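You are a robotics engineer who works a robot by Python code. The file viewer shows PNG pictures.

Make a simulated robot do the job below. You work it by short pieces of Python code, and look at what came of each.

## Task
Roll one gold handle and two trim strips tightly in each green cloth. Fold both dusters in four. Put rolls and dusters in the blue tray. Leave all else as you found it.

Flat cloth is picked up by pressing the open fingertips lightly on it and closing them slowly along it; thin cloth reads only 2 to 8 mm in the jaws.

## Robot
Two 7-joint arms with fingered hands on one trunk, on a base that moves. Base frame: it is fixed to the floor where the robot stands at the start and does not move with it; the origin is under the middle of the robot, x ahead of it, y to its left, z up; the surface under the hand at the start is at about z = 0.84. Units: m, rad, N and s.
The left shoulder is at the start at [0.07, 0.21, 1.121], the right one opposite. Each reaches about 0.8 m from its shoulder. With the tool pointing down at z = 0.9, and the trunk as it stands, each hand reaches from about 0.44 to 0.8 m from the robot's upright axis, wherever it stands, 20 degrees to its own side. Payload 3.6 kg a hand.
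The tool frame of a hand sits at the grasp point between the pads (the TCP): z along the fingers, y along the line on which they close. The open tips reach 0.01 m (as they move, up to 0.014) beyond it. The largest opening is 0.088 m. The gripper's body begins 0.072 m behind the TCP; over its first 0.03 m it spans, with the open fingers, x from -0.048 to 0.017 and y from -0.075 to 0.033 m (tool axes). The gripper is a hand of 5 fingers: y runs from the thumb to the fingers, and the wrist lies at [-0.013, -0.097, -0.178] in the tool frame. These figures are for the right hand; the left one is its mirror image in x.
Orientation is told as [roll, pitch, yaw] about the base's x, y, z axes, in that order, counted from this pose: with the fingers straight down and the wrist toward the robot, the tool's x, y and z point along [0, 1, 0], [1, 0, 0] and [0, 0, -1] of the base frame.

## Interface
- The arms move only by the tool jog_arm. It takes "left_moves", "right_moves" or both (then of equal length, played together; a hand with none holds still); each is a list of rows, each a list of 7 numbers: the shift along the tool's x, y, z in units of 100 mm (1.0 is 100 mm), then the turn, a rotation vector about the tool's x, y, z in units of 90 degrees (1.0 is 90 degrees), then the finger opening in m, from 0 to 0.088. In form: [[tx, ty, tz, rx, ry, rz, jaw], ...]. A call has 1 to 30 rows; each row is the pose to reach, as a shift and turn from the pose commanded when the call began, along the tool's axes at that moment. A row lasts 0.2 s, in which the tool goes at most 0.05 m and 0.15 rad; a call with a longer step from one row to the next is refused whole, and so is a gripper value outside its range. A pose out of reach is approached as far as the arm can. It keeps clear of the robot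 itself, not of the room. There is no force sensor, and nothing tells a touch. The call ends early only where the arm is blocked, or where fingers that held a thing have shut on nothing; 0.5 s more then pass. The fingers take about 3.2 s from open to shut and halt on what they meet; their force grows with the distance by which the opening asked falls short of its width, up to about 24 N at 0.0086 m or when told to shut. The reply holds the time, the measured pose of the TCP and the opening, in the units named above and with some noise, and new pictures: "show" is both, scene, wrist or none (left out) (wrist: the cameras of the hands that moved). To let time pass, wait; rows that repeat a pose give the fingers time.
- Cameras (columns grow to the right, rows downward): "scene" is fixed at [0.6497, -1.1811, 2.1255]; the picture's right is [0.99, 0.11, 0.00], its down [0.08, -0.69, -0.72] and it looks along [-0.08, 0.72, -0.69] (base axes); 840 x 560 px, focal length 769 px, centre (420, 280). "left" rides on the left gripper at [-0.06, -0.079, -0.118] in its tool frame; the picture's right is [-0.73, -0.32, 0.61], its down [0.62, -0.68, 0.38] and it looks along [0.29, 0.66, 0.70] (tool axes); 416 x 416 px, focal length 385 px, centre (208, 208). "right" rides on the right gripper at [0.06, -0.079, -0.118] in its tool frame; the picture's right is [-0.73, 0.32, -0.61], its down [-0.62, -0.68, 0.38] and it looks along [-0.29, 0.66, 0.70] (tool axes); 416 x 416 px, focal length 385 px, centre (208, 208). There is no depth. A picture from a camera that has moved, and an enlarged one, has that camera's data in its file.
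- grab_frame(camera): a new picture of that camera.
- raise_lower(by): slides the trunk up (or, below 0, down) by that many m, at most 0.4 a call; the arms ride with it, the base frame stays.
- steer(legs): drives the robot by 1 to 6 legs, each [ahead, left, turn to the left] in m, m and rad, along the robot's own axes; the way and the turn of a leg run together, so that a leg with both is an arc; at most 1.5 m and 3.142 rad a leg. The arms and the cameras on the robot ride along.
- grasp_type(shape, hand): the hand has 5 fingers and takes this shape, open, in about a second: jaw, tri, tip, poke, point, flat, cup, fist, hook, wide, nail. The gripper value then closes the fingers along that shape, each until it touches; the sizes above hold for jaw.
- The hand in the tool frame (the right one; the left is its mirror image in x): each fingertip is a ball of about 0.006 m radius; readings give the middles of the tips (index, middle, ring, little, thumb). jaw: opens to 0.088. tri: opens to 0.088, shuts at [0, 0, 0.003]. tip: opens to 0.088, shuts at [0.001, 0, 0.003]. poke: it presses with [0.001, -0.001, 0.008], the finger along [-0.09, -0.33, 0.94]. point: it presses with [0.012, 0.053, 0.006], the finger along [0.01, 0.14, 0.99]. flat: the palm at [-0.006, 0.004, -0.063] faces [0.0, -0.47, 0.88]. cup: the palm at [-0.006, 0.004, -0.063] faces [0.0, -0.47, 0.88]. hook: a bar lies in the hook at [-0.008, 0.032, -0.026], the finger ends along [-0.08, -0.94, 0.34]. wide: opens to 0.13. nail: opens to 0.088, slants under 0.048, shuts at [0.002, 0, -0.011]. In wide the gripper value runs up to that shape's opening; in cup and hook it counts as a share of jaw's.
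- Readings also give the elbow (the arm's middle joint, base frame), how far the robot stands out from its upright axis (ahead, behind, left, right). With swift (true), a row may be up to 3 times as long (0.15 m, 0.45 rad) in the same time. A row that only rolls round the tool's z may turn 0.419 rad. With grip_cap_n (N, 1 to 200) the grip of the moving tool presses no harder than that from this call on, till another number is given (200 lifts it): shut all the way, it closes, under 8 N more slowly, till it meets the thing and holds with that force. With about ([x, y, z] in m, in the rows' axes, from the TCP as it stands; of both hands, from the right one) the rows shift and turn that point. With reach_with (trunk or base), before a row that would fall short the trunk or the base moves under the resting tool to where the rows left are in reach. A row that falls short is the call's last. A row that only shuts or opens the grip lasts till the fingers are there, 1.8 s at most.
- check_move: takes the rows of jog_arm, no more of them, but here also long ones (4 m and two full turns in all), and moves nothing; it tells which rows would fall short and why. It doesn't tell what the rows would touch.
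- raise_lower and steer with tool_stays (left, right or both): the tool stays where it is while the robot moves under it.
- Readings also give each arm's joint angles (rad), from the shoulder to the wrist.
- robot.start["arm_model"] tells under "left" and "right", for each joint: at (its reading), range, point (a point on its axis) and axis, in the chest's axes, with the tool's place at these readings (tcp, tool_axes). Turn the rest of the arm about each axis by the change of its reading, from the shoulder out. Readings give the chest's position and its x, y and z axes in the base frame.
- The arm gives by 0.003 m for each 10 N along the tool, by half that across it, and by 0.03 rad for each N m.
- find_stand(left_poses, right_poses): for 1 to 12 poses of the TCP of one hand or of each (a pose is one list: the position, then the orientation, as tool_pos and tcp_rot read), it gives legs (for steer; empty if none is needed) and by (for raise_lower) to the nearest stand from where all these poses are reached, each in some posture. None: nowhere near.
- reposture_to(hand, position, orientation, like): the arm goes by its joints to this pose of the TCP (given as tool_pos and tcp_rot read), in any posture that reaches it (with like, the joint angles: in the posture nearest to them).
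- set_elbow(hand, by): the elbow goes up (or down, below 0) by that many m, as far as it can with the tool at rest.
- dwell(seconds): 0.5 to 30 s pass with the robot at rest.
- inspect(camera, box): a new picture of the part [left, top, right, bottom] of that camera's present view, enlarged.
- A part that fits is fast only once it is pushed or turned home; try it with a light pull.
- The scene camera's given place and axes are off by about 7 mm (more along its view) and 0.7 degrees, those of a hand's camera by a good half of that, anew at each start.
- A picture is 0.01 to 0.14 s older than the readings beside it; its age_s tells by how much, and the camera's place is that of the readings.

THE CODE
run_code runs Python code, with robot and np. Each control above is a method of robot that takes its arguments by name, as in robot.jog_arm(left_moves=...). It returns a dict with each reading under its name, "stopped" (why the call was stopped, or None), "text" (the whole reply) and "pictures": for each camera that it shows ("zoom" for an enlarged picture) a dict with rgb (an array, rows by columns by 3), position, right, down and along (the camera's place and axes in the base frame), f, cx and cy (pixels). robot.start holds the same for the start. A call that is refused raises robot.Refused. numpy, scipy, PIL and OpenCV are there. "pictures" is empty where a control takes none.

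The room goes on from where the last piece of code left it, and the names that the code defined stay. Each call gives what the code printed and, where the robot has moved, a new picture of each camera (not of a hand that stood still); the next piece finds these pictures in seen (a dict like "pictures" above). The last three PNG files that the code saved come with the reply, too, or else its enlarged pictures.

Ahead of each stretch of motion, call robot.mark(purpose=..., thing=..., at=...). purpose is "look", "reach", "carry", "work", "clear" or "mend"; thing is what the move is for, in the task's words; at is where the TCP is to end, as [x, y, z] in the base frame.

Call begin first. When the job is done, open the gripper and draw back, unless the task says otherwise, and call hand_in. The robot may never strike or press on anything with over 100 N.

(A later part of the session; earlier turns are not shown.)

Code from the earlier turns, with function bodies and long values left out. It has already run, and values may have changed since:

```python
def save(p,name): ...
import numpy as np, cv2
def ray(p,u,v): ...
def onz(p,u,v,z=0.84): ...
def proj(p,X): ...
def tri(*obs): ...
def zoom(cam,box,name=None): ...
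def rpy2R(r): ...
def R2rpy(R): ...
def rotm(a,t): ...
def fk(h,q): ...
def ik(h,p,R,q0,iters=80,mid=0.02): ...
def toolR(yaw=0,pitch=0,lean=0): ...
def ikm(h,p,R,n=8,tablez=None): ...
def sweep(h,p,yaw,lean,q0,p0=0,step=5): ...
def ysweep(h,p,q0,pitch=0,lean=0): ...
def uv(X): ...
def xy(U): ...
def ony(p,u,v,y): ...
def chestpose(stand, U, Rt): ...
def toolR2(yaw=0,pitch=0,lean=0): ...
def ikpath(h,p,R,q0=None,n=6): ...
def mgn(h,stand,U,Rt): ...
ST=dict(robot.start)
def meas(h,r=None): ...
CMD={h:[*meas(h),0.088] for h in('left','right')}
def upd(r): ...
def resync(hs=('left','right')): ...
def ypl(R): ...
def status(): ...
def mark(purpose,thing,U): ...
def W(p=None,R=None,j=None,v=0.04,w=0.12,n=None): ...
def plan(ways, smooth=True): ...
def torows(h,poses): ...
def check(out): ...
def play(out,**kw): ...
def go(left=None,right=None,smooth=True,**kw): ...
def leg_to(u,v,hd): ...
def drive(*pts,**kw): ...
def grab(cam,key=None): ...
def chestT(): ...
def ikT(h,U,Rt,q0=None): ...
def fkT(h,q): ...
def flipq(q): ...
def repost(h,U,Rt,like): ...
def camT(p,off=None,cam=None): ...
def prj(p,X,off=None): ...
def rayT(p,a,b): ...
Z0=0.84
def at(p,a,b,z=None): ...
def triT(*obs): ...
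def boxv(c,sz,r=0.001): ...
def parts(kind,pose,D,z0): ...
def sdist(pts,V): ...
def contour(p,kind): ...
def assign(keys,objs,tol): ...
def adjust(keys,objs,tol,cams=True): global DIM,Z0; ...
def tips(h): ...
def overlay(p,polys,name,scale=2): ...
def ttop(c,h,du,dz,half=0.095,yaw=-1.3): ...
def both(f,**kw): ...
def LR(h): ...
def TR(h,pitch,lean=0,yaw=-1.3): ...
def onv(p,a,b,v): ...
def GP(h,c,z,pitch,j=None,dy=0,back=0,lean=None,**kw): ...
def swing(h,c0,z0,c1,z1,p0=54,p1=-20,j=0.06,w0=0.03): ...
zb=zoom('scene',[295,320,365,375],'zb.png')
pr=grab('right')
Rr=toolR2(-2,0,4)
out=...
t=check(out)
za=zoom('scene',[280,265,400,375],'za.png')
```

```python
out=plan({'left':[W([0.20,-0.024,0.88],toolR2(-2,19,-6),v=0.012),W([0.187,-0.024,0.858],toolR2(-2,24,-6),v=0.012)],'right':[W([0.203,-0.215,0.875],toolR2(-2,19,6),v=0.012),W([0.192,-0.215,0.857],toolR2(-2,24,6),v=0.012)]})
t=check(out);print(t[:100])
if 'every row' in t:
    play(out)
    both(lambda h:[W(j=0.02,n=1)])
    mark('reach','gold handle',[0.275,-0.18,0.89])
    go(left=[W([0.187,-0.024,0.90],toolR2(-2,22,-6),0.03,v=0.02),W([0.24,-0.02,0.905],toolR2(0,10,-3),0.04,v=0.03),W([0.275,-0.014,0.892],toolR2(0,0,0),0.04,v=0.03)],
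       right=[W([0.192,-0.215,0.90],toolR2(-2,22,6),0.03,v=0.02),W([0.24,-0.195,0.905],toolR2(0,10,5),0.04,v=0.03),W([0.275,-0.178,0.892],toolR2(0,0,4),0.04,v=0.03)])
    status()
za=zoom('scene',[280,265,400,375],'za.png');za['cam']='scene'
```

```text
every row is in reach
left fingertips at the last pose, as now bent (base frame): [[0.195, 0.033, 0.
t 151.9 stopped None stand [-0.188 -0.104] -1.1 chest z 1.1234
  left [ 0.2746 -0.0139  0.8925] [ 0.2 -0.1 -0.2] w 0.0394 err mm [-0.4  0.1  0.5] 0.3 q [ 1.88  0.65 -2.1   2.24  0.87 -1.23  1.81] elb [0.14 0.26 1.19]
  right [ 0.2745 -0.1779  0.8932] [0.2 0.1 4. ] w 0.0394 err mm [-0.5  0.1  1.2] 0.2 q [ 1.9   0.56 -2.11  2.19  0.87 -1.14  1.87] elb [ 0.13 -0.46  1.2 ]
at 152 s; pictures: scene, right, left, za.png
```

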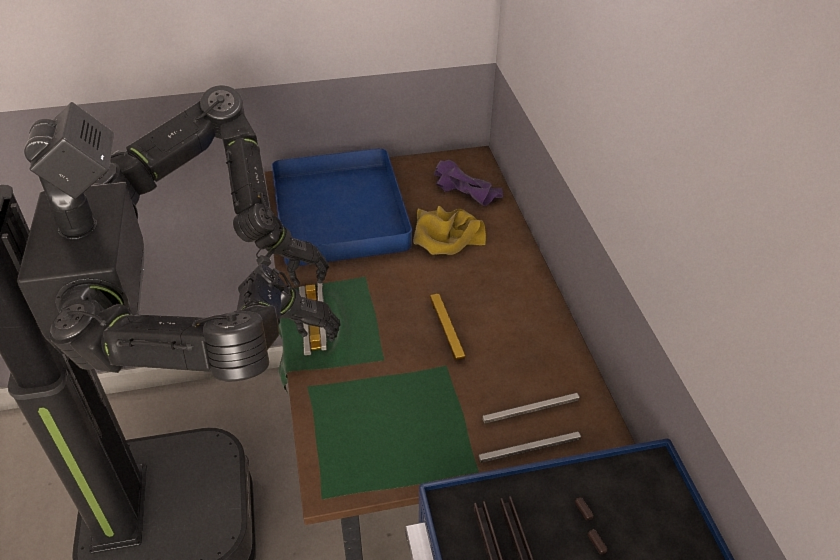

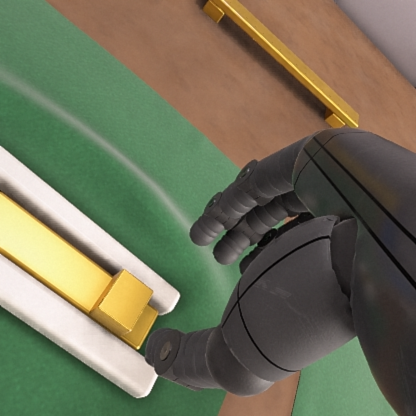

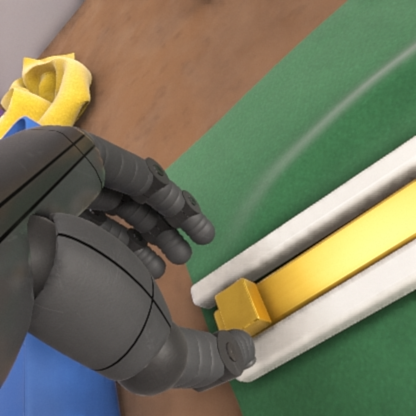

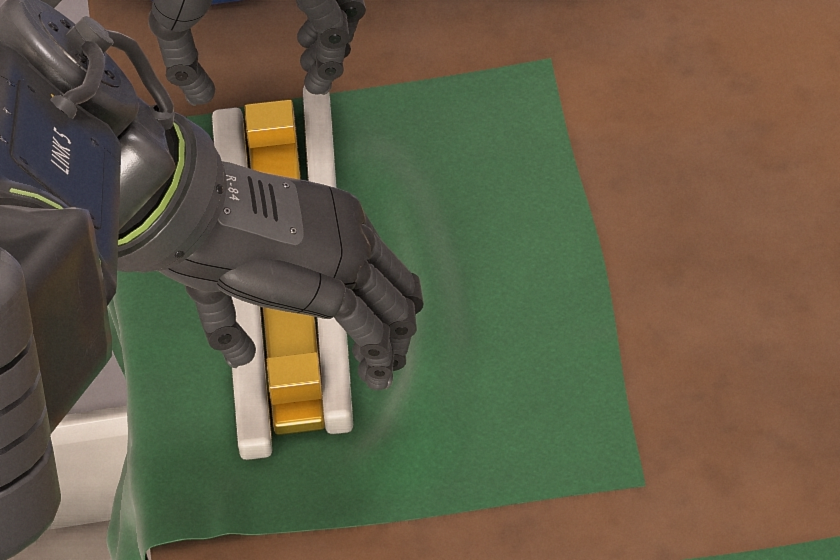

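```python
print('far',at(za,551,60),at(za,600,250),at(za,644,487),'sides',at(za,185,117),at(za,200,540))
mark('mend','green cloth',[0.49,-0.19,0.848])
go(left=[W([0.33,-0.018,0.885],toolR2(0,-2,0),0.026,v=0.03),W([0.385,-0.02,0.862],v=0.03),W([0.387,-0.02,0.848],v=0.006)],
   right=[W([0.33,-0.185,0.885],toolR2(0,-2,4),0.026,v=0.03),W([0.385,-0.195,0.862],v=0.03),W([0.387,-0.195,0.848],v=0.006)])
go(left=[W([0.497,-0.02,0.848],v=0.01)],right=[W([0.497,-0.195,0.848],v=0.01)])
go(left=[W([0.492,-0.02,0.875],v=0.015),W([0.44,-0.016,0.895],toolR2(0,0,0),v=0.03)],right=[W([0.492,-0.195,0.875],v=0.015),W([0.44,-0.183,0.895],toolR2(0,0,4),v=0.03)])
status()
za=zoom('scene',[290,258,450,375],'za.png');za['cam']='scene'
```

```text
far [0.4126 0.0266 0.8389] [ 0.4134 -0.1024  0.8389] [ 0.4069 -0.2452  0.8389] sides [0.237  0.0252 0.8389] [ 0.2168 -0.2334  0.8389]
t 158.2 stopped None stand [-0.188 -0.104] -1.1 chest z 1.1227
  left [ 0.4398 -0.0155  0.8949] [ 0.2 -0.2  0. ] w 0.0239 err mm [-0.2  0.5 -0.1] 0.2 q [ 1.82  0.45 -2.09  1.54  1.13 -0.92  1.36] elb [0.17 0.21 1.18]
  right [ 0.4402 -0.1833  0.8955] [ 0.2 -0.2  3.9] w 0.026 err mm [ 0.2 -0.3  0.5] 0.3 q [ 1.83  0.38 -2.13  1.49  1.19 -0.81  1.37] elb [ 0.16 -0.41  1.18]
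at 158 s; pictures: scene, right, left, za.png
```

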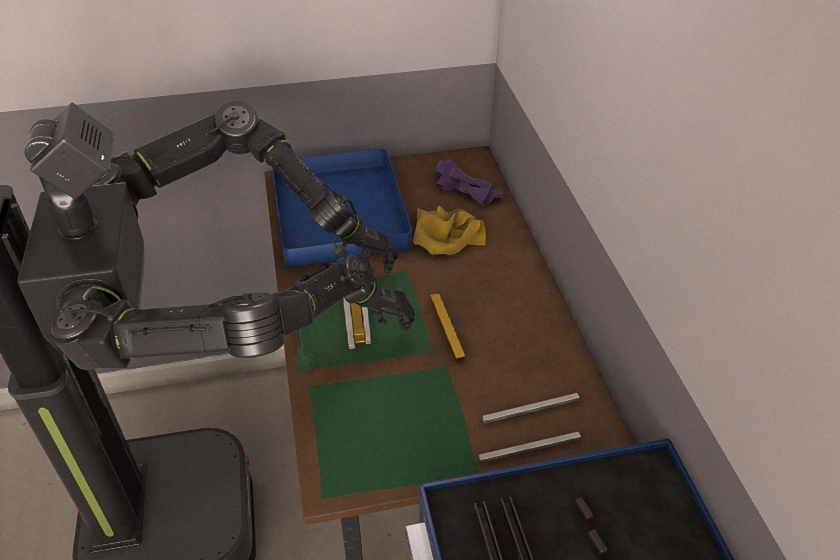

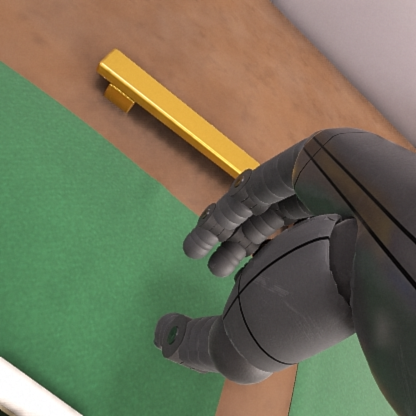

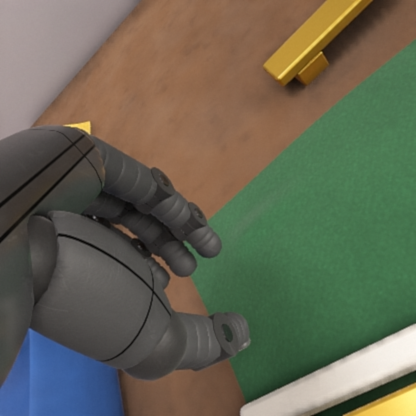

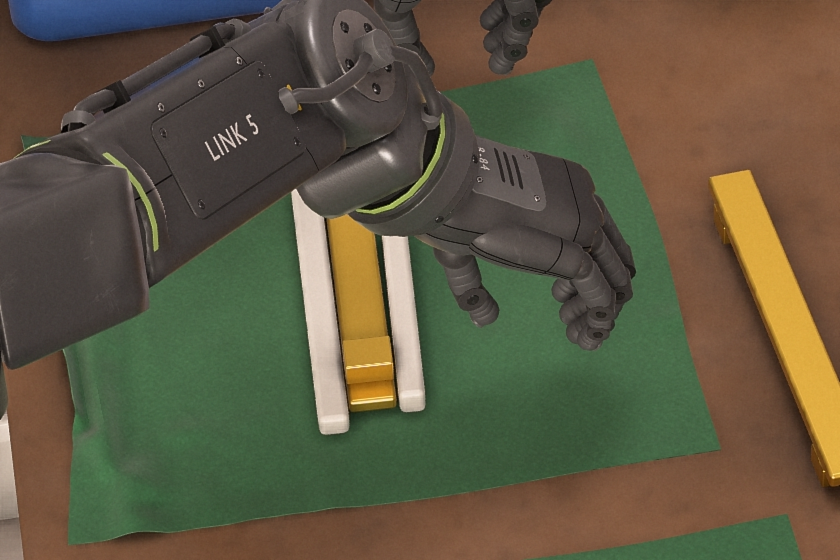

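```python
print('near',at(za,21,134),at(za,68,545),'far',at(za,594,59),at(za,719,449))
f=at(za,368,352,0.861);print('foot',f,'rear strip',at(za,333,418,0.851),at(za,309,215,0.851),'front',at(za,411,394,0.855),at(za,395,245,0.855))
mark('reach','gold handle',[f[0],f[1],0.86])
go(left=[W([f[0]-0.001,f[1]+0.161,0.885],toolR2(0,0,-3),0.03,v=0.03)],right=[W([f[0],f[1],0.885],toolR2(0,0,3),0.03,v=0.03)])
za=zoom('scene',[320,265,400,360],'za.png');za['cam']='scene'
```

```text
near [0.2207 0.0358 0.8389] [ 0.2159 -0.2355  0.8389] far [0.5145 0.0278 0.8389] [ 0.5168 -0.2433  0.8389]
foot [ 0.3655 -0.1684  0.861 ] rear strip [ 0.3439 -0.1965  0.851 ] [ 0.3529 -0.0639  0.851 ] front [ 0.3813 -0.1932  0.855 ] [ 0.3901 -0.0968  0.855 ]
at 160 s; pictures: scene, right, left, za.png
```

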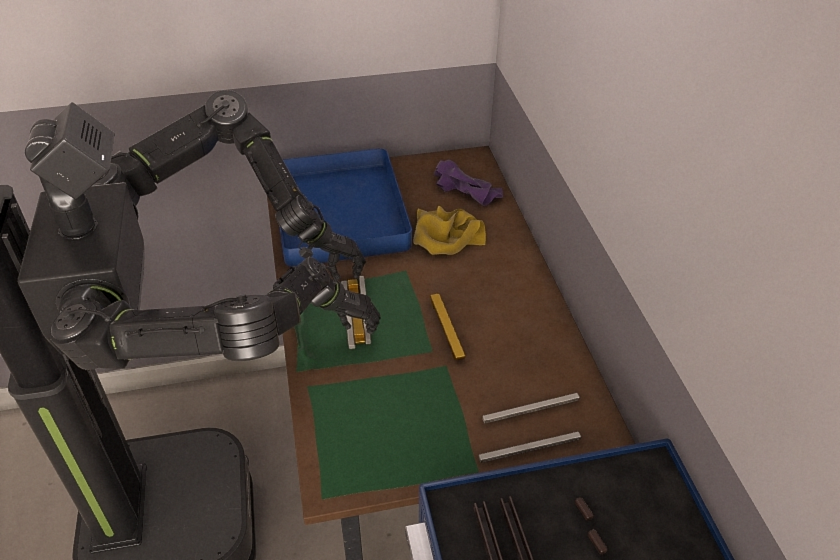

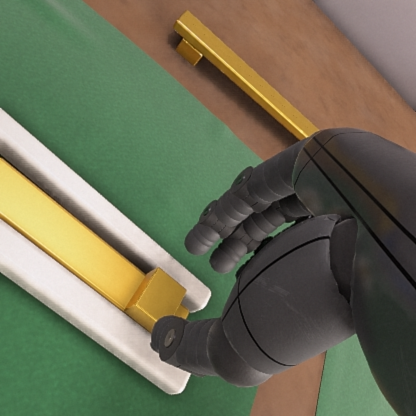

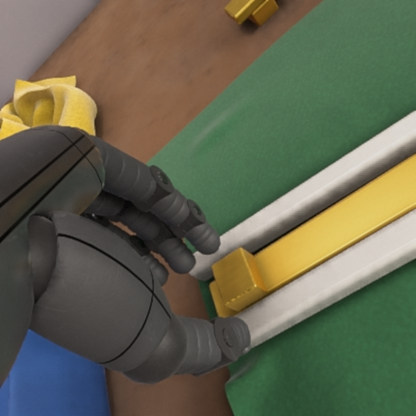

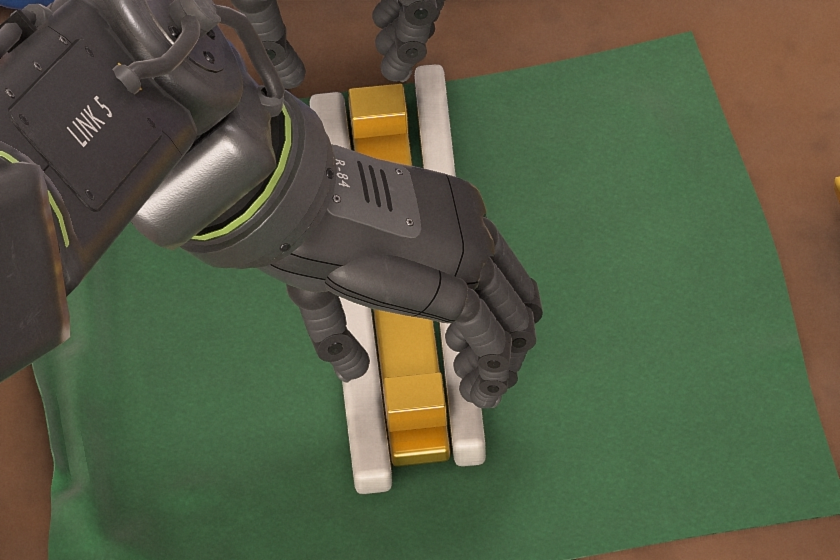

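```python
pr=grab('right');pl=grab('left')
print('R foot',triT((za,414,391),(pr,162,295)),'L foot',triT((za,377,102),(pl,236,273)))
print('front strip R end',triT((za,469,447),(pr,205,293)),at(za,469,447,0.855),'L end',at(za,429,68,0.855))
print('rear strip R end',triT((za,373,476),(pr,180,378)),at(za,373,476,0.8515),'L end',at(za,324,96,0.8515))
print('sides',at(za,560,62),at(za,693,32))
```

```text
R foot (array([ 0.3658, -0.1664,  0.86  ]), [0.0005, 0.0005]) L foot (array([ 0.3758, -0.011 ,  0.8631]), [0.0002, 0.0002])
front strip R end (array([ 0.3837, -0.1898,  0.8508]), [0.002, 0.002]) [ 0.3814 -0.1948  0.855 ] L end [0.4007 0.0128 0.855 ]
rear strip R end (array([ 0.3447, -0.195 ,  0.8478]), [0.0003, 0.0003]) [ 0.3441 -0.1983  0.8515] L end [0.3566 0.0093 0.8515]
sides [0.4565 0.0215 0.8389] [0.5143 0.0275 0.8389]
at 160 s; pictures: none, as the robot has not moved
```

```python
YW=-3.6;HALF=0.0795;LEAN=3;CH=np.array([0.3708,-0.088])
both(lambda h:[GP(h,CH,0.866,0,0.027,v=0.008),GP(h,CH,0.8592,0,0.027,v=0.004),GP(h,CH,0.859,0,0.041,dy=0.007,n=4),GP(h,CH,0.862,0,0.036,dy=0.004,n=1),GP(h,CH,0.861,0,0.027,n=2),GP(h,CH,0.8565,0,0.027,n=2),W(j=0.0,n=3)],smooth=False,grip_cap_n=14)
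print(ST['left_grip_width'],ST['right_grip_width'],tips('left')[[0,1,4]],tips('right')[[0,1,4]])
if min(ST['left_grip_width'],ST['right_grip_width'])>0.016:
    mark('mend','gold handle',ttop([0.315,-0.103],'right',0,0.86,HALF))
    both(lambda h:[GP(h,CH,0.876,0,v=0.007)])
    print(ST['left_grip_width'],ST['right_grip_width'])
za=zoom('scene',[320,265,400,360],'za.png');za['cam']='scene'
```

```text
0.0195 0.0198 [[ 0.3911 -0.0147  0.8588]
 [ 0.3918 -0.0002  0.8591]
 [ 0.3619 -0.0075  0.8598]] [[ 0.3813 -0.1619  0.8583]
 [ 0.381  -0.1767  0.858 ]
 [ 0.3514 -0.1657  0.8591]]
0.0192 0.0195
at 165 s; pictures: scene, right, left, za.png
```

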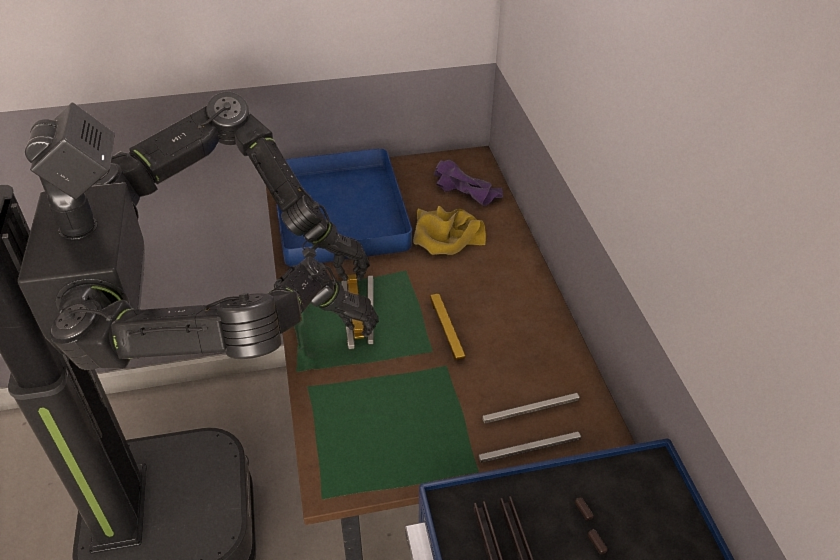

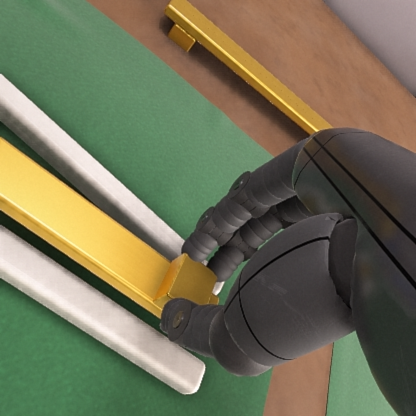

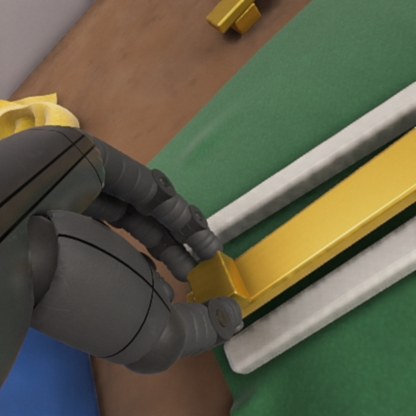

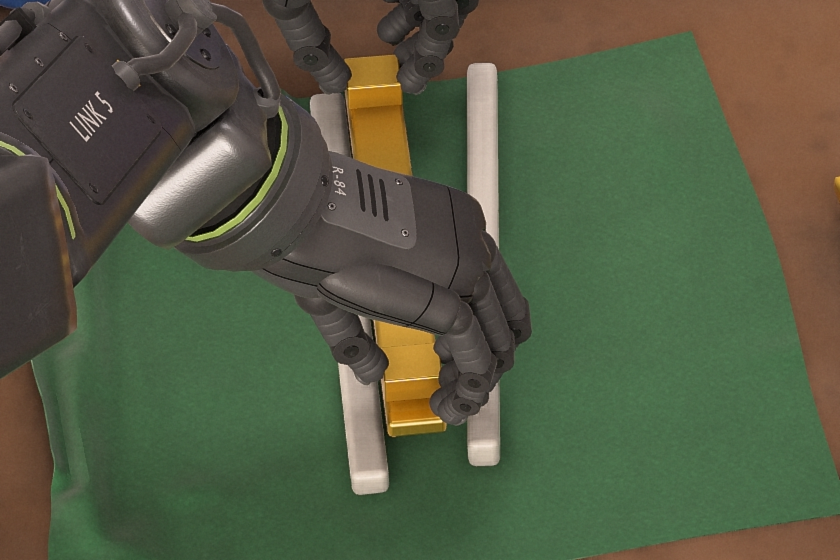

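```python
CH=np.array([0.312,-0.102]);YW=-0.8
both(lambda h:[GP(h,CH+[0.008,0.002],0.876,0,v=0.02),GP(h,CH,0.866,0,v=0.01),GP(h,CH,0.8583,0,v=0.004)])
both(lambda h:[W(j=0.034,n=1)])
mark('reach','trim strips',[0.379,-0.092,0.852])
go(left=[GP('left',CH,0.878,0,v=0.012),W([0.28,0.03,0.93],toolR2(-1,0,-8),0.04,v=0.03)],right=[GP('right',CH,0.878,0,v=0.012),W([0.379,-0.09,0.882],toolR2(-5.5,0,0),0.078,v=0.02)])
status()
za=zoom('scene',[305,265,395,360],'za.png');za['cam']='scene'
```

```text
t 171.4 stopped None stand [-0.188 -0.104] -1.1 chest z 1.1228
  left [0.2797 0.0308 0.9304] [-1.  0. -8.] w 0.0378 err mm [-0.3  0.8  0.4] 0.0 q [ 2.01  0.92 -2.13  2.29  0.95 -1.04  1.63] elb [0.08 0.33 1.2 ]
  right [ 0.3789 -0.0898  0.8823] [-5.3 -0.2  0.1] w 0.0766 err mm [-0.1  0.2  0.3] 0.3 q [ 1.79  0.15 -2.05  1.57  1.09 -1.12  1.71] elb [ 0.18 -0.34  1.18]
at 171 s; pictures: scene, right, left, za.png
```

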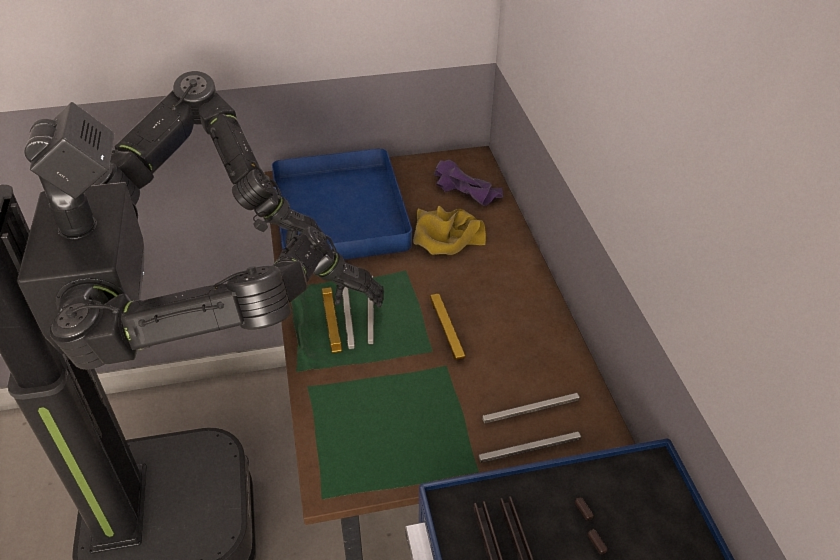

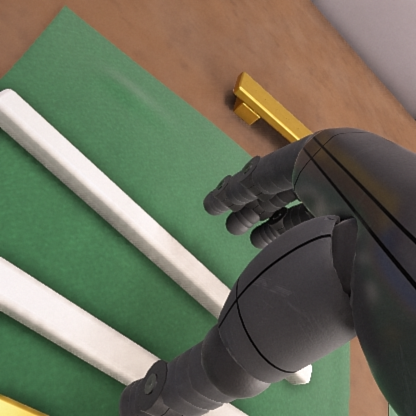

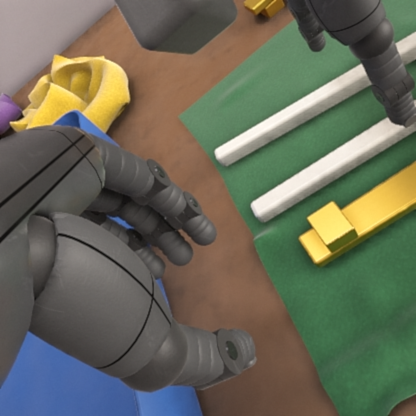

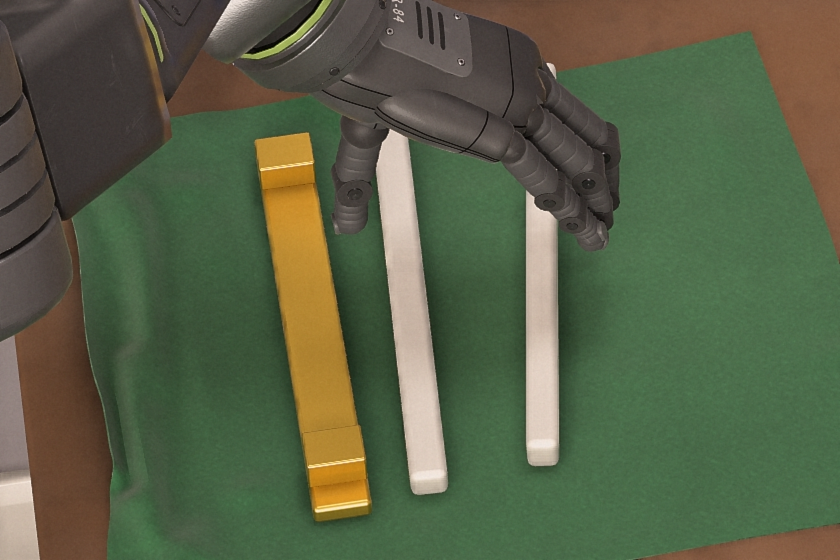

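```python
mark('mend','trim strips',[0.312,-0.102,0.873])
go(right=[W([0.3785,-0.091,0.86],v=0.012),W([0.3785,-0.091,0.8515],v=0.005)])
try: go(right=[W(j=0.02,n=11),W(j=0.0,n=2)],grip_cap_n=14)
except RuntimeError: CMD['right'][2]=0.0
print(ST['right_grip_width'])
go(right=[W([0.378,-0.092,0.878],v=0.009),W([0.335,-0.099,0.888],toolR2(-1.5),v=0.02),W([0.312,-0.101,0.884],toolR2(-0.8),v=0.012)])
status()
za=zoom('scene',[305,265,395,360],'za.png');za['cam']='scene'
```

```text
0.0229
t 189.8 stopped None stand [-0.188 -0.104] -1.1 chest z 1.123
  left [0.2797 0.0306 0.9304] [-1.  0. -8.] w 0.0378 err mm [-0.3  0.6  0.4] 0.0 q [ 2.01  0.92 -2.13  2.29  0.95 -1.04  1.63] elb [0.08 0.33 1.2 ]
  right [ 0.3123 -0.1018  0.8842] [-0.9  0.   0.1] w 0.0223 err mm [ 0.3 -0.8  0.2] 0.2 q [ 1.79  0.27 -2.    1.88  0.97 -1.23  1.81] elb [ 0.17 -0.38  1.18]
at 190 s; pictures: scene, right, za.png
```

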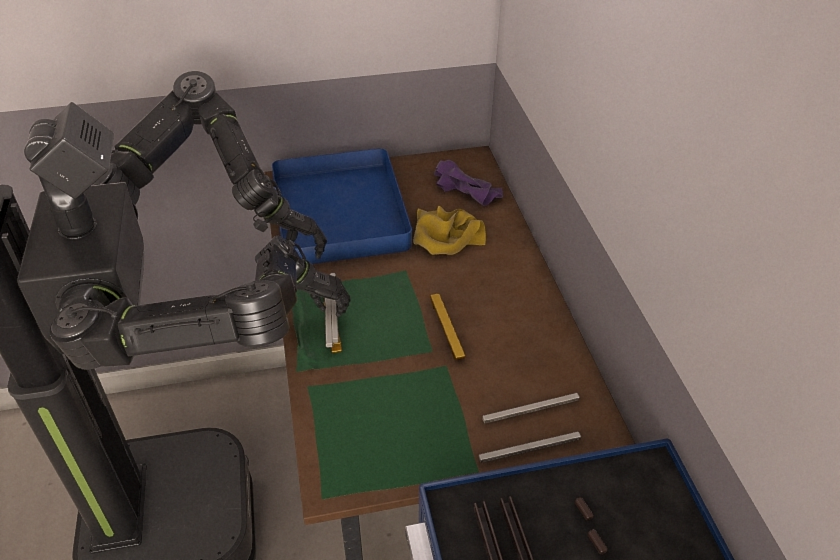

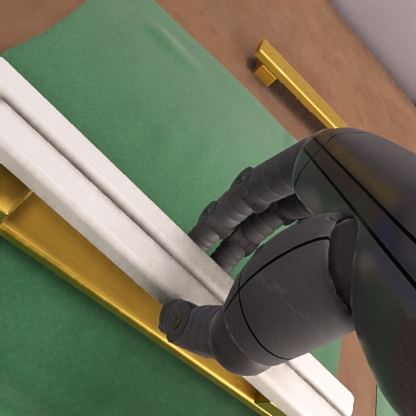

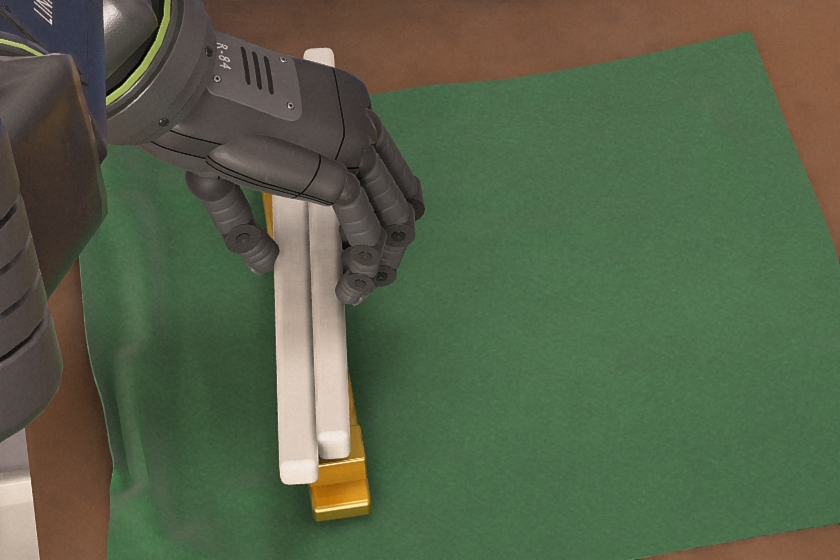

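```python
pr=grab('right');pl=grab('left')
def sline(p,pts,z): 
    P=np.array([at(p,*q,z) for q in pts]);k=np.polyfit(P[:,1],P[:,0],1);return np.polyval(k,-0.102).round(4),np.degrees(-np.arctan(k[0])).round(1),P
print('seam',sline(za,[(316,440),(311,330),(308,210)],0.885))
print('ends',at(za,298,462,0.8845),at(za,334,432,0.888),at(za,319,50,0.888))
print('handle',at(za,335,445,0.861),at(za,284,152,0.861))
save(pl,'pl.png')
```

```text
seam (np.float64(0.3135), np.float64(-6.4), array([[ 0.3024, -0.2011,  0.885 ],
       [ 0.3082, -0.1457,  0.885 ],
       [ 0.3158, -0.0823,  0.885 ]]))
ends [ 0.2945 -0.21    0.8845] [ 0.3093 -0.2013  0.888 ] [0.3322 0.0032 0.888 ]
handle [ 0.3102 -0.1836  0.861 ] [ 0.3123 -0.024   0.861 ]
at 192 s; pictures: pl.png
```

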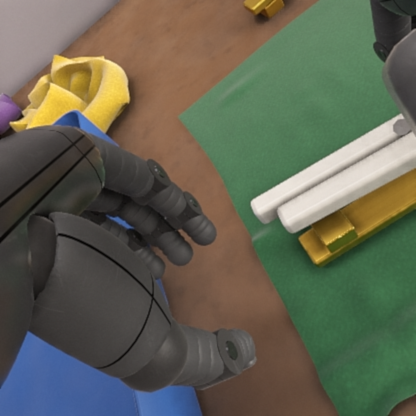

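```python
go(right=[W([0.3103,-0.1025,0.877],toolR2(4.8),v=0.005),W([0.3103,-0.1025,0.8718],v=0.003)])
mark('clear','trim strips',[0.25,-0.19,0.87])
go(right=[W(j=0.04,n=1)])
go(right=[W([0.3103,-0.1025,0.90],v=0.014),W([0.265,-0.17,0.895],toolR2(-1,0,2),v=0.03),W([0.25,-0.192,0.868],toolR2(-1,0,2),v=0.02)],
   left=[W(n=1),W([0.26,0.005,0.90],toolR2(-1,0,-2),0.04,v=0.03),W([0.252,-0.012,0.868],toolR2(-1,0,-2),v=0.02)])
status()
za=zoom('scene',[285,265,405,375],'za.png');za['cam']='scene'
```

```text
t 198.7 stopped None stand [-0.188 -0.104] -1.1 chest z 1.1218
  left [ 0.2516 -0.0119  0.8682] [-1.  -0.1 -2.1] w 0.0378 err mm [-0.4  0.1  0.2] 0.2 q [ 1.83  0.68 -2.14  2.31  0.74 -1.22  1.89] elb [0.14 0.27 1.17]
  right [ 0.25   -0.1929  0.8685] [-1.   0.   2.1] w 0.04 err mm [ 0.  -0.9  0.5] 0.1 q [ 1.82  0.6  -2.12  2.27  0.77 -1.24  1.92] elb [ 0.13 -0.47  1.17]
at 199 s; pictures: scene, right, left, za.png
```

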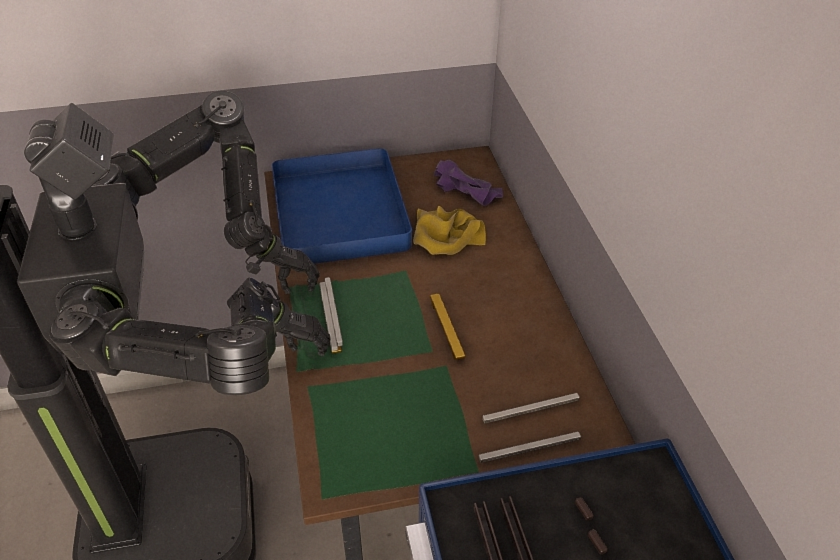

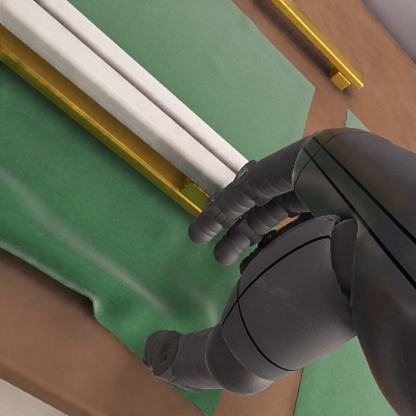

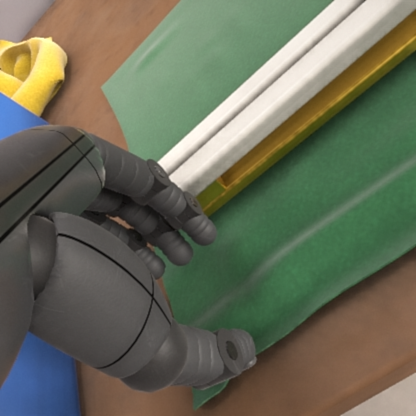

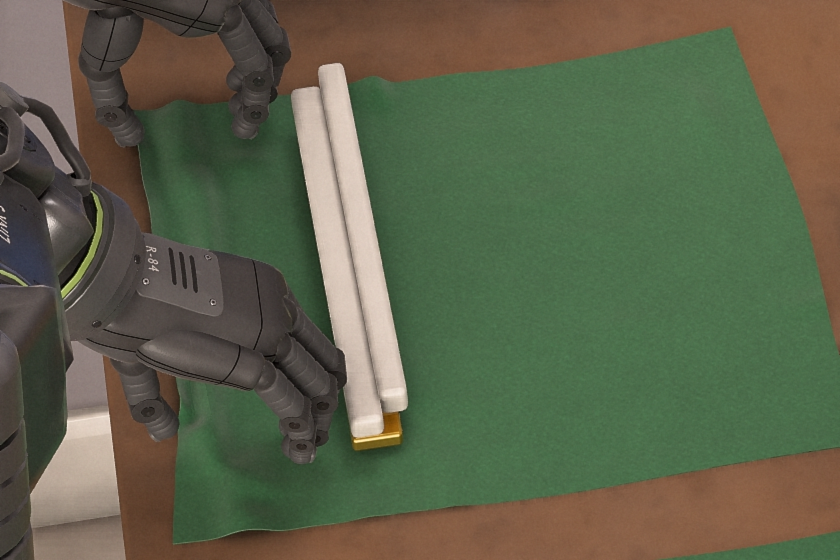

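```python
pr=grab('right');pl=grab('left')
eR=at(pr,120,340,Z0+0.002);eL=at(pl,275,343,Z0+0.002);print(eR,eL)
print('stack',at(za,366,415,0.8715),at(za,305,92,0.8715),at(za,394,390,0.875),at(za,331,68,0.875))
VV={'left':-0.012,'right':-0.192};EE={'left':eL[0],'right':eR[0]}
def PW(h,u,z,pitch=None,j=None,lean=1,**kw): return W([u+(VV[h]+0.102)*0.015,VV[h],z],None if pitch is None else TR(h,pitch,lean,-0.8),j,**kw)
mark('work','green cloth',[0.30,VV['right'],0.887])
both(lambda h:[PW(h,EE[h]+0.0245,0.856,-3,0.028,v=0.007,n=3),PW(h,EE[h]+0.0245,0.8475,v=0.004)])
both(lambda h:[PW(h,EE[h]+0.037,0.8475,j=0.002,n=9),W(j=0.0,n=1)],grip_cap_n=20)
print(ST['left_grip_width'],ST['right_grip_width'])
both(lambda h:[PW(h,0.267,0.870,0,v=0.008)])
status()
za=zoom('scene',[285,265,405,375],'za.png');za['cam']='scene'
```

```text
[ 0.2254 -0.1845  0.8409] [ 0.2288 -0.0162  0.8409]
stack [ 0.3047 -0.2098  0.8715] [ 0.3047 -0.0066  0.8715] [ 0.3182 -0.2013  0.875 ] [0.3185 0.0031 0.875 ]
0.0043 0.0043
t 204.5 stopped None stand [-0.188 -0.104] -1.1 chest z 1.1235
  left [ 0.2676 -0.0123  0.8702] [-0.9  0.  -1.2] w 0.0031 err mm [-0.7 -0.3  0.2] 0.2 q [ 1.84  0.66 -2.15  2.25  0.78 -1.19  1.86] elb [0.14 0.27 1.18]
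  right [ 0.2658 -0.1925  0.8709] [-0.8  0.1  1.3] w 0.0006 err mm [ 0.1 -0.5  0.9] 0.3 q [ 1.83  0.58 -2.12  2.21  0.8  -1.2   1.88] elb [ 0.14 -0.47  1.18]
at 204 s; pictures: scene, right, left, za.png
```

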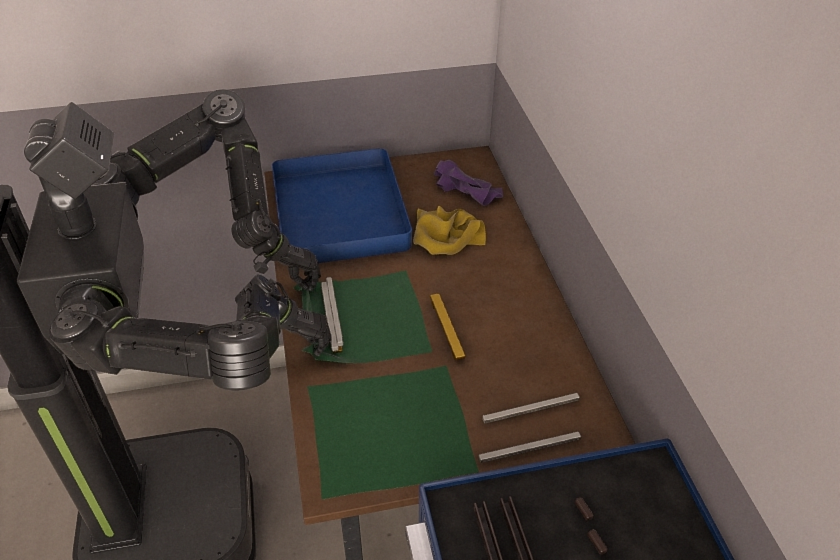

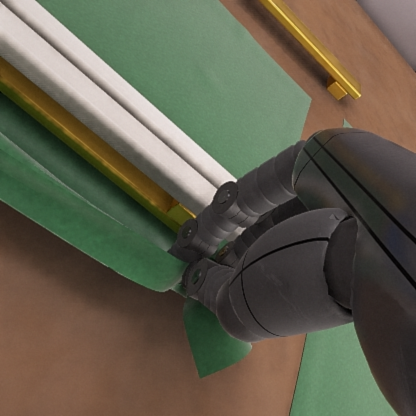

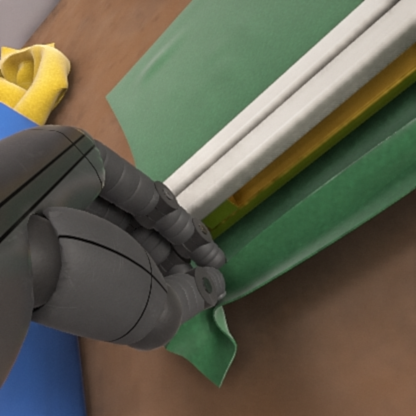

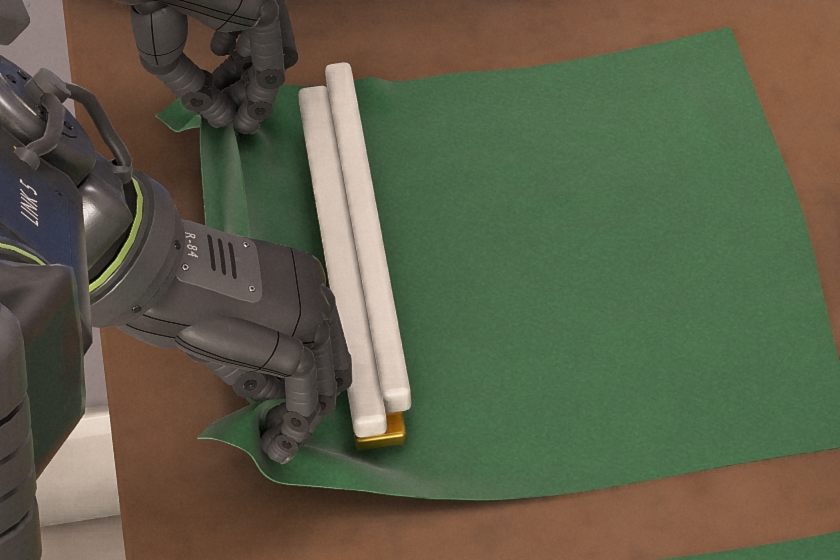

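```python
both(lambda h:[PW(h,0.279,0.880,3,v=0.006),PW(h,0.294,0.8865,6,v=0.006),PW(h,0.309,0.888,8,v=0.006)])
both(lambda h:[PW(h,0.315,0.888,5,0.012,n=3),PW(h,0.34,0.888,-3,0.026,v=0.008),PW(h,0.372,0.887,-3,0.03,v=0.01),PW(h,0.385,0.875,-3,0.03,v=0.01)])
mark('reach','green cloth',[0.485,VV['right'],0.868])
both(lambda h:[PW(h,0.42,0.875,-2,0.032,v=0.025),PW(h,0.484,0.866,0,0.034,v=0.025)])
status()
za=zoom('scene',[305,260,440,372],'za.png');za['cam']='scene'
```

```text
t 211.6 stopped None stand [-0.188 -0.104] -1.1 chest z 1.1232
  left [ 0.4845 -0.0118  0.8669] [-1.   0.  -1.2] w 0.0335 err mm [-0.9  0.2  0.9] 0.3 q [ 1.72  0.37 -2.09  1.27  1.22 -0.79  1.18] elb [0.18 0.19 1.15]
  right [ 0.4822 -0.1919  0.8665] [-0.7 -0.1  1.2] w 0.0341 err mm [-0.4  0.1  0.5] 0.3 q [ 1.69  0.3  -2.06  1.22  1.22 -0.81  1.2 ] elb [ 0.17 -0.39  1.15]
at 212 s; pictures: scene, right, left, za.png
```

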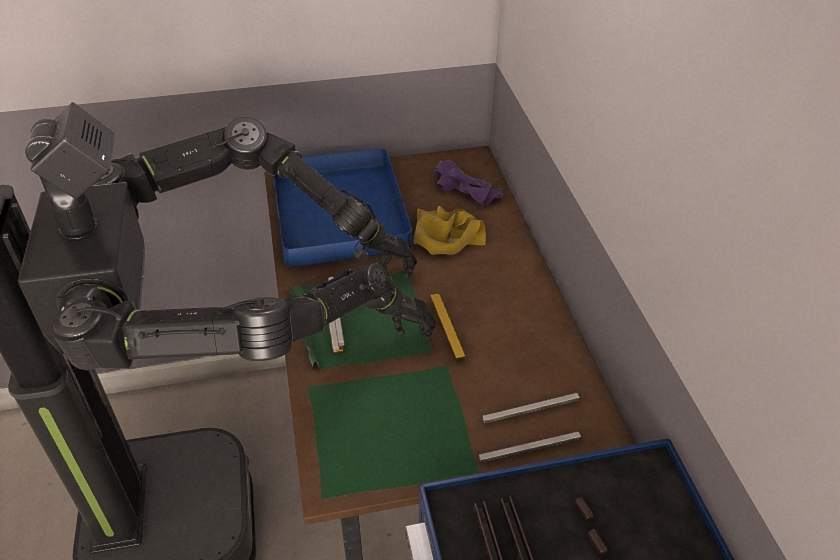

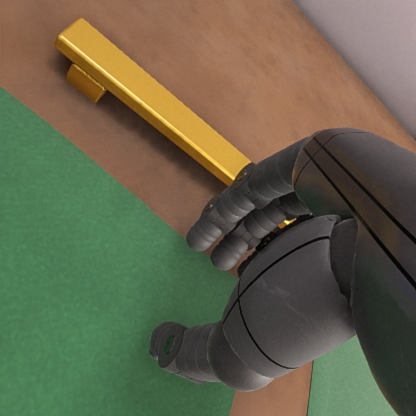

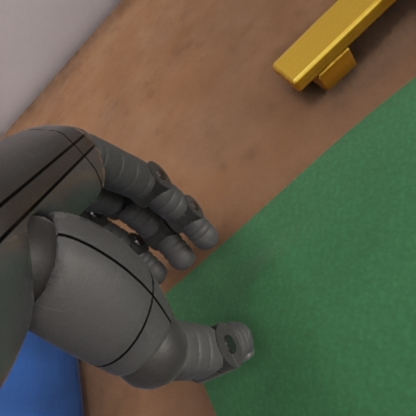

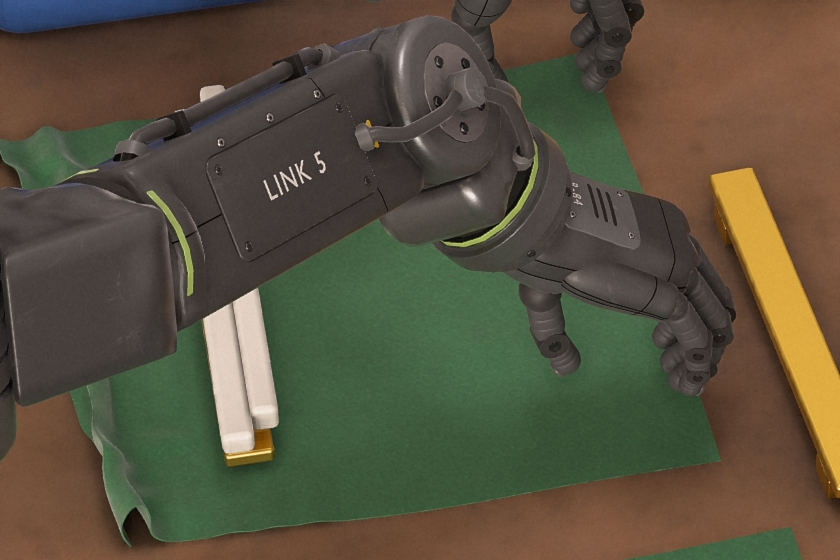

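```python
print(at(za,249,455,0.849),at(za,237,435,0.8715),at(za,264,406,0.875),at(za,212,88,0.875))
YW=-0.2;HALF=0.081;LEAN=0;CH=np.array([0.3145,-0.103])
mark('mend','gold handle',ttop(CH,'right',0,0.855,HALF))
both(lambda h:[GP(h,[0.44,-0.103],0.889,0,0.04,v=0.03),GP(h,[0.33,-0.103],0.892,0,0.046,v=0.035),GP(h,CH,0.884,0,0.046,v=0.015)])
za=zoom('scene',[285,265,405,375],'za.png');za['cam']='scene'
```

```text
[ 0.3124 -0.2048  0.849 ] [ 0.3077 -0.2119  0.8715] [ 0.3214 -0.2008  0.875 ] [0.3266 0.0039 0.875 ]
at 214 s; pictures: scene, right, left, za.png
```

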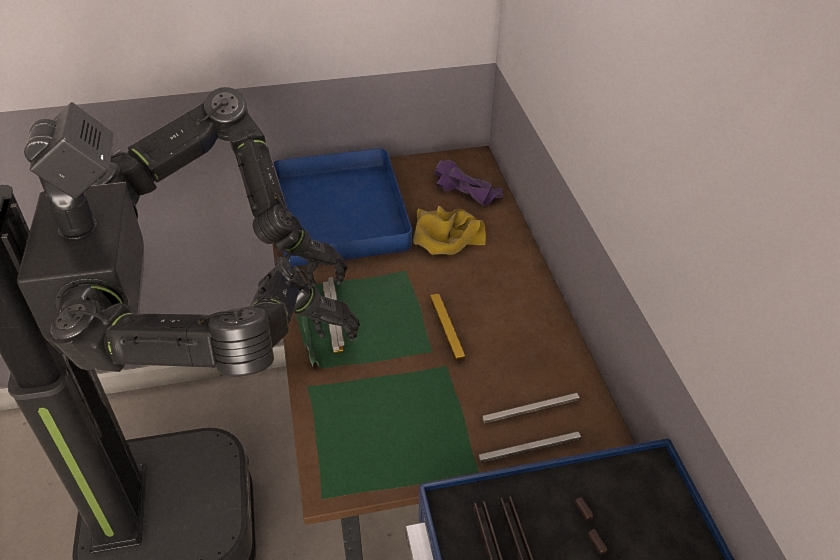

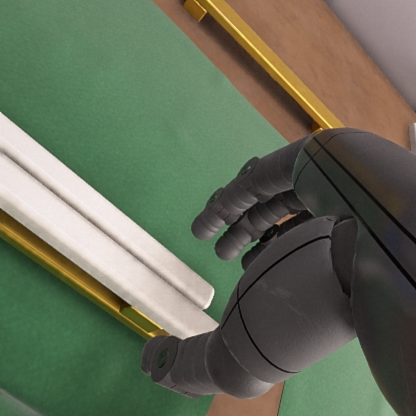

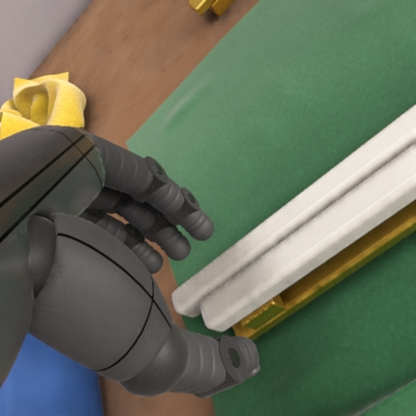

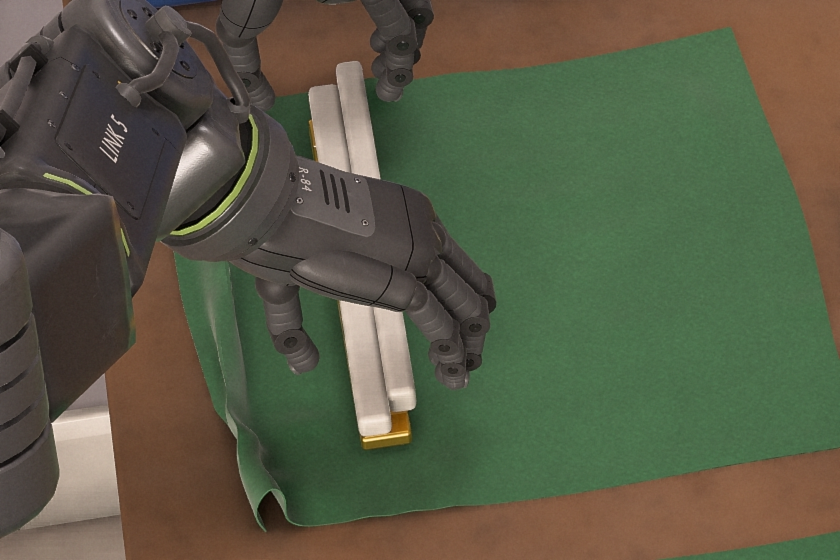

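```python
YW=-1.1;CH=np.array([0.3152,-0.103])
both(lambda h:[GP(h,CH,0.86,0,0.042,v=0.012),GP(h,CH,0.8505,0,0.04,v=0.006)])
both(lambda h:[W(j=0.0,n=1)],grip_cap_n=8)
print(ST['left_grip_width'],ST['right_grip_width'])
C5=CH+[0.022,0]
both(lambda h:[GP(h,CH+[0.001,0],0.854,0,v=0.002),GP(h,C5-[0.001,0],0.854,0,v=0.005),GP(h,C5,0.8507,0,v=0.002)])
both(lambda h:[W(j=0.044,n=1)])
mark('reach','green cloth',[0.255,-0.19,0.87])
both(lambda h:[GP(h,C5,0.884,0,v=0.014),PW(h,0.29,0.892,0,0.036,v=0.025),PW(h,0.255,0.876,0,0.03,v=0.02)])
za=zoom('scene',[285,265,405,375],'za.png');za['cam']='scene'
```

```text
0.0177 0.0183
at 223 s; pictures: scene, right, left, za.png
```

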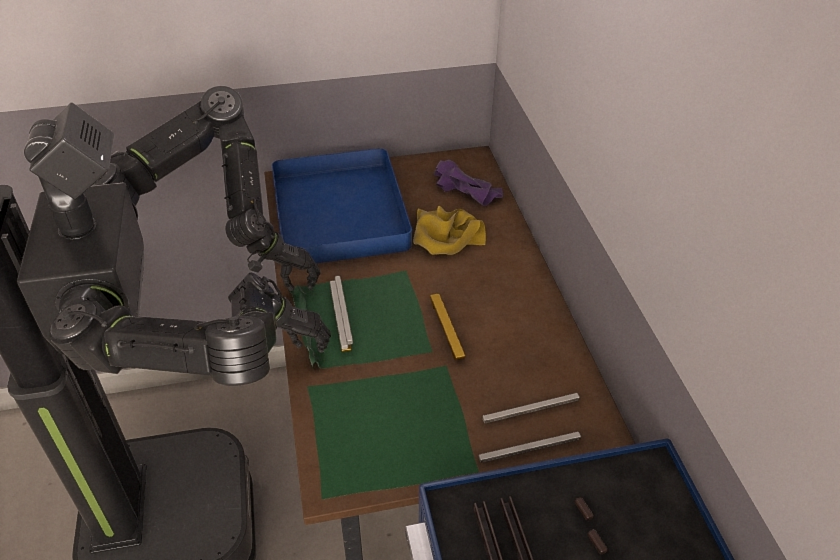

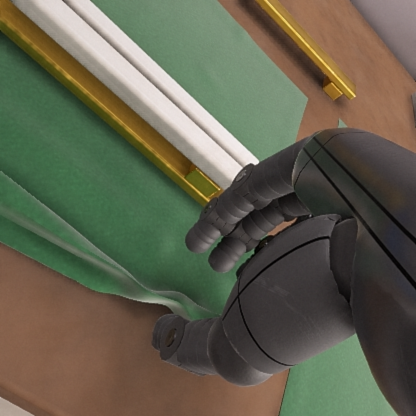

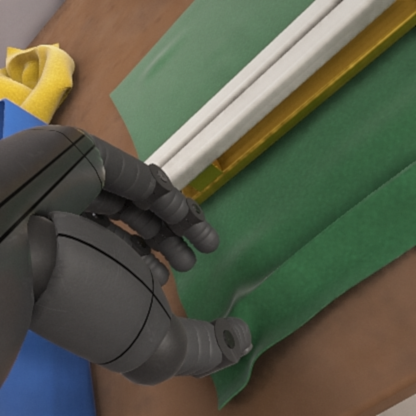

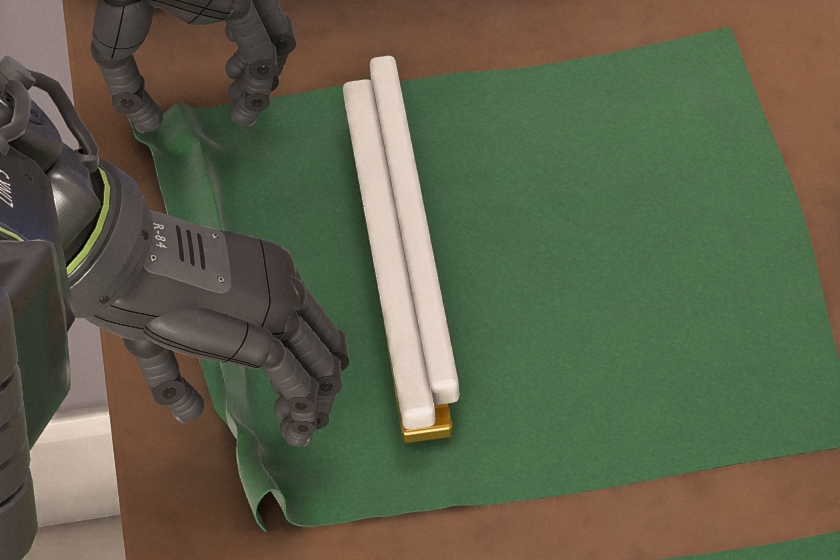

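```python
pr=grab('right');pl=grab('left')
print('R ridge',at(pr,165,293,0.85),'edge',at(pr,130,297,0.841),'L ridge',at(pl,240,290,0.85),'edge',at(pl,275,343,0.841))
print('stack',at(za,427,432,0.849),at(za,418,408,0.8715),at(za,356,84,0.8715))
RG={'right':0.255,'left':0.247}
both(lambda h:[PW(h,RG[h]-0.004,0.856,-2,0.028,v=0.01),PW(h,RG[h]-0.004,0.8483,v=0.004)])
both(lambda h:[PW(h,RG[h]+0.003,0.8483,j=0.002,n=7),W(j=0.0,n=1)],grip_cap_n=22)
print(ST['left_grip_width'],ST['right_grip_width'])
mark('work','green cloth',[0.365,VV['right'],0.87])
both(lambda h:[PW(h,0.272,0.876,2,v=0.009),PW(h,0.295,0.893,10,v=0.01)])
status()
za=zoom('scene',[285,265,405,375],'za.png');za['cam']='scene'
```

```text
R ridge [ 0.2572 -0.1927  0.85  ] edge [ 0.2505 -0.182   0.841 ] L ridge [ 0.261  -0.0123  0.85  ] edge [ 0.2364 -0.0126  0.841 ]
stack [ 0.3303 -0.2053  0.849 ] [ 0.327  -0.2106  0.8715] [ 0.3286 -0.0064  0.8715]
0.0 0.0074
t 229.2 stopped None stand [-0.188 -0.104] -1.1 chest z 1.1229
  left [ 0.2962 -0.0119  0.8936] [-0.9  9.8 -0.8] w 0.0 err mm [-0.1  0.1  0.6] 0.3 q [ 1.95  0.61 -2.14  2.05  1.17 -1.06  1.57] elb [0.14 0.26 1.21]
  right [ 0.2937 -0.1917  0.8936] [-0.6  9.8  1.1] w 0.0025 err mm [0.  0.3 0.6] 0.3 q [ 1.92  0.55 -2.09  2.01  1.18 -1.08  1.59] elb [ 0.13 -0.46  1.2 ]
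at 229 s; pictures: scene, right, left, za.png
```

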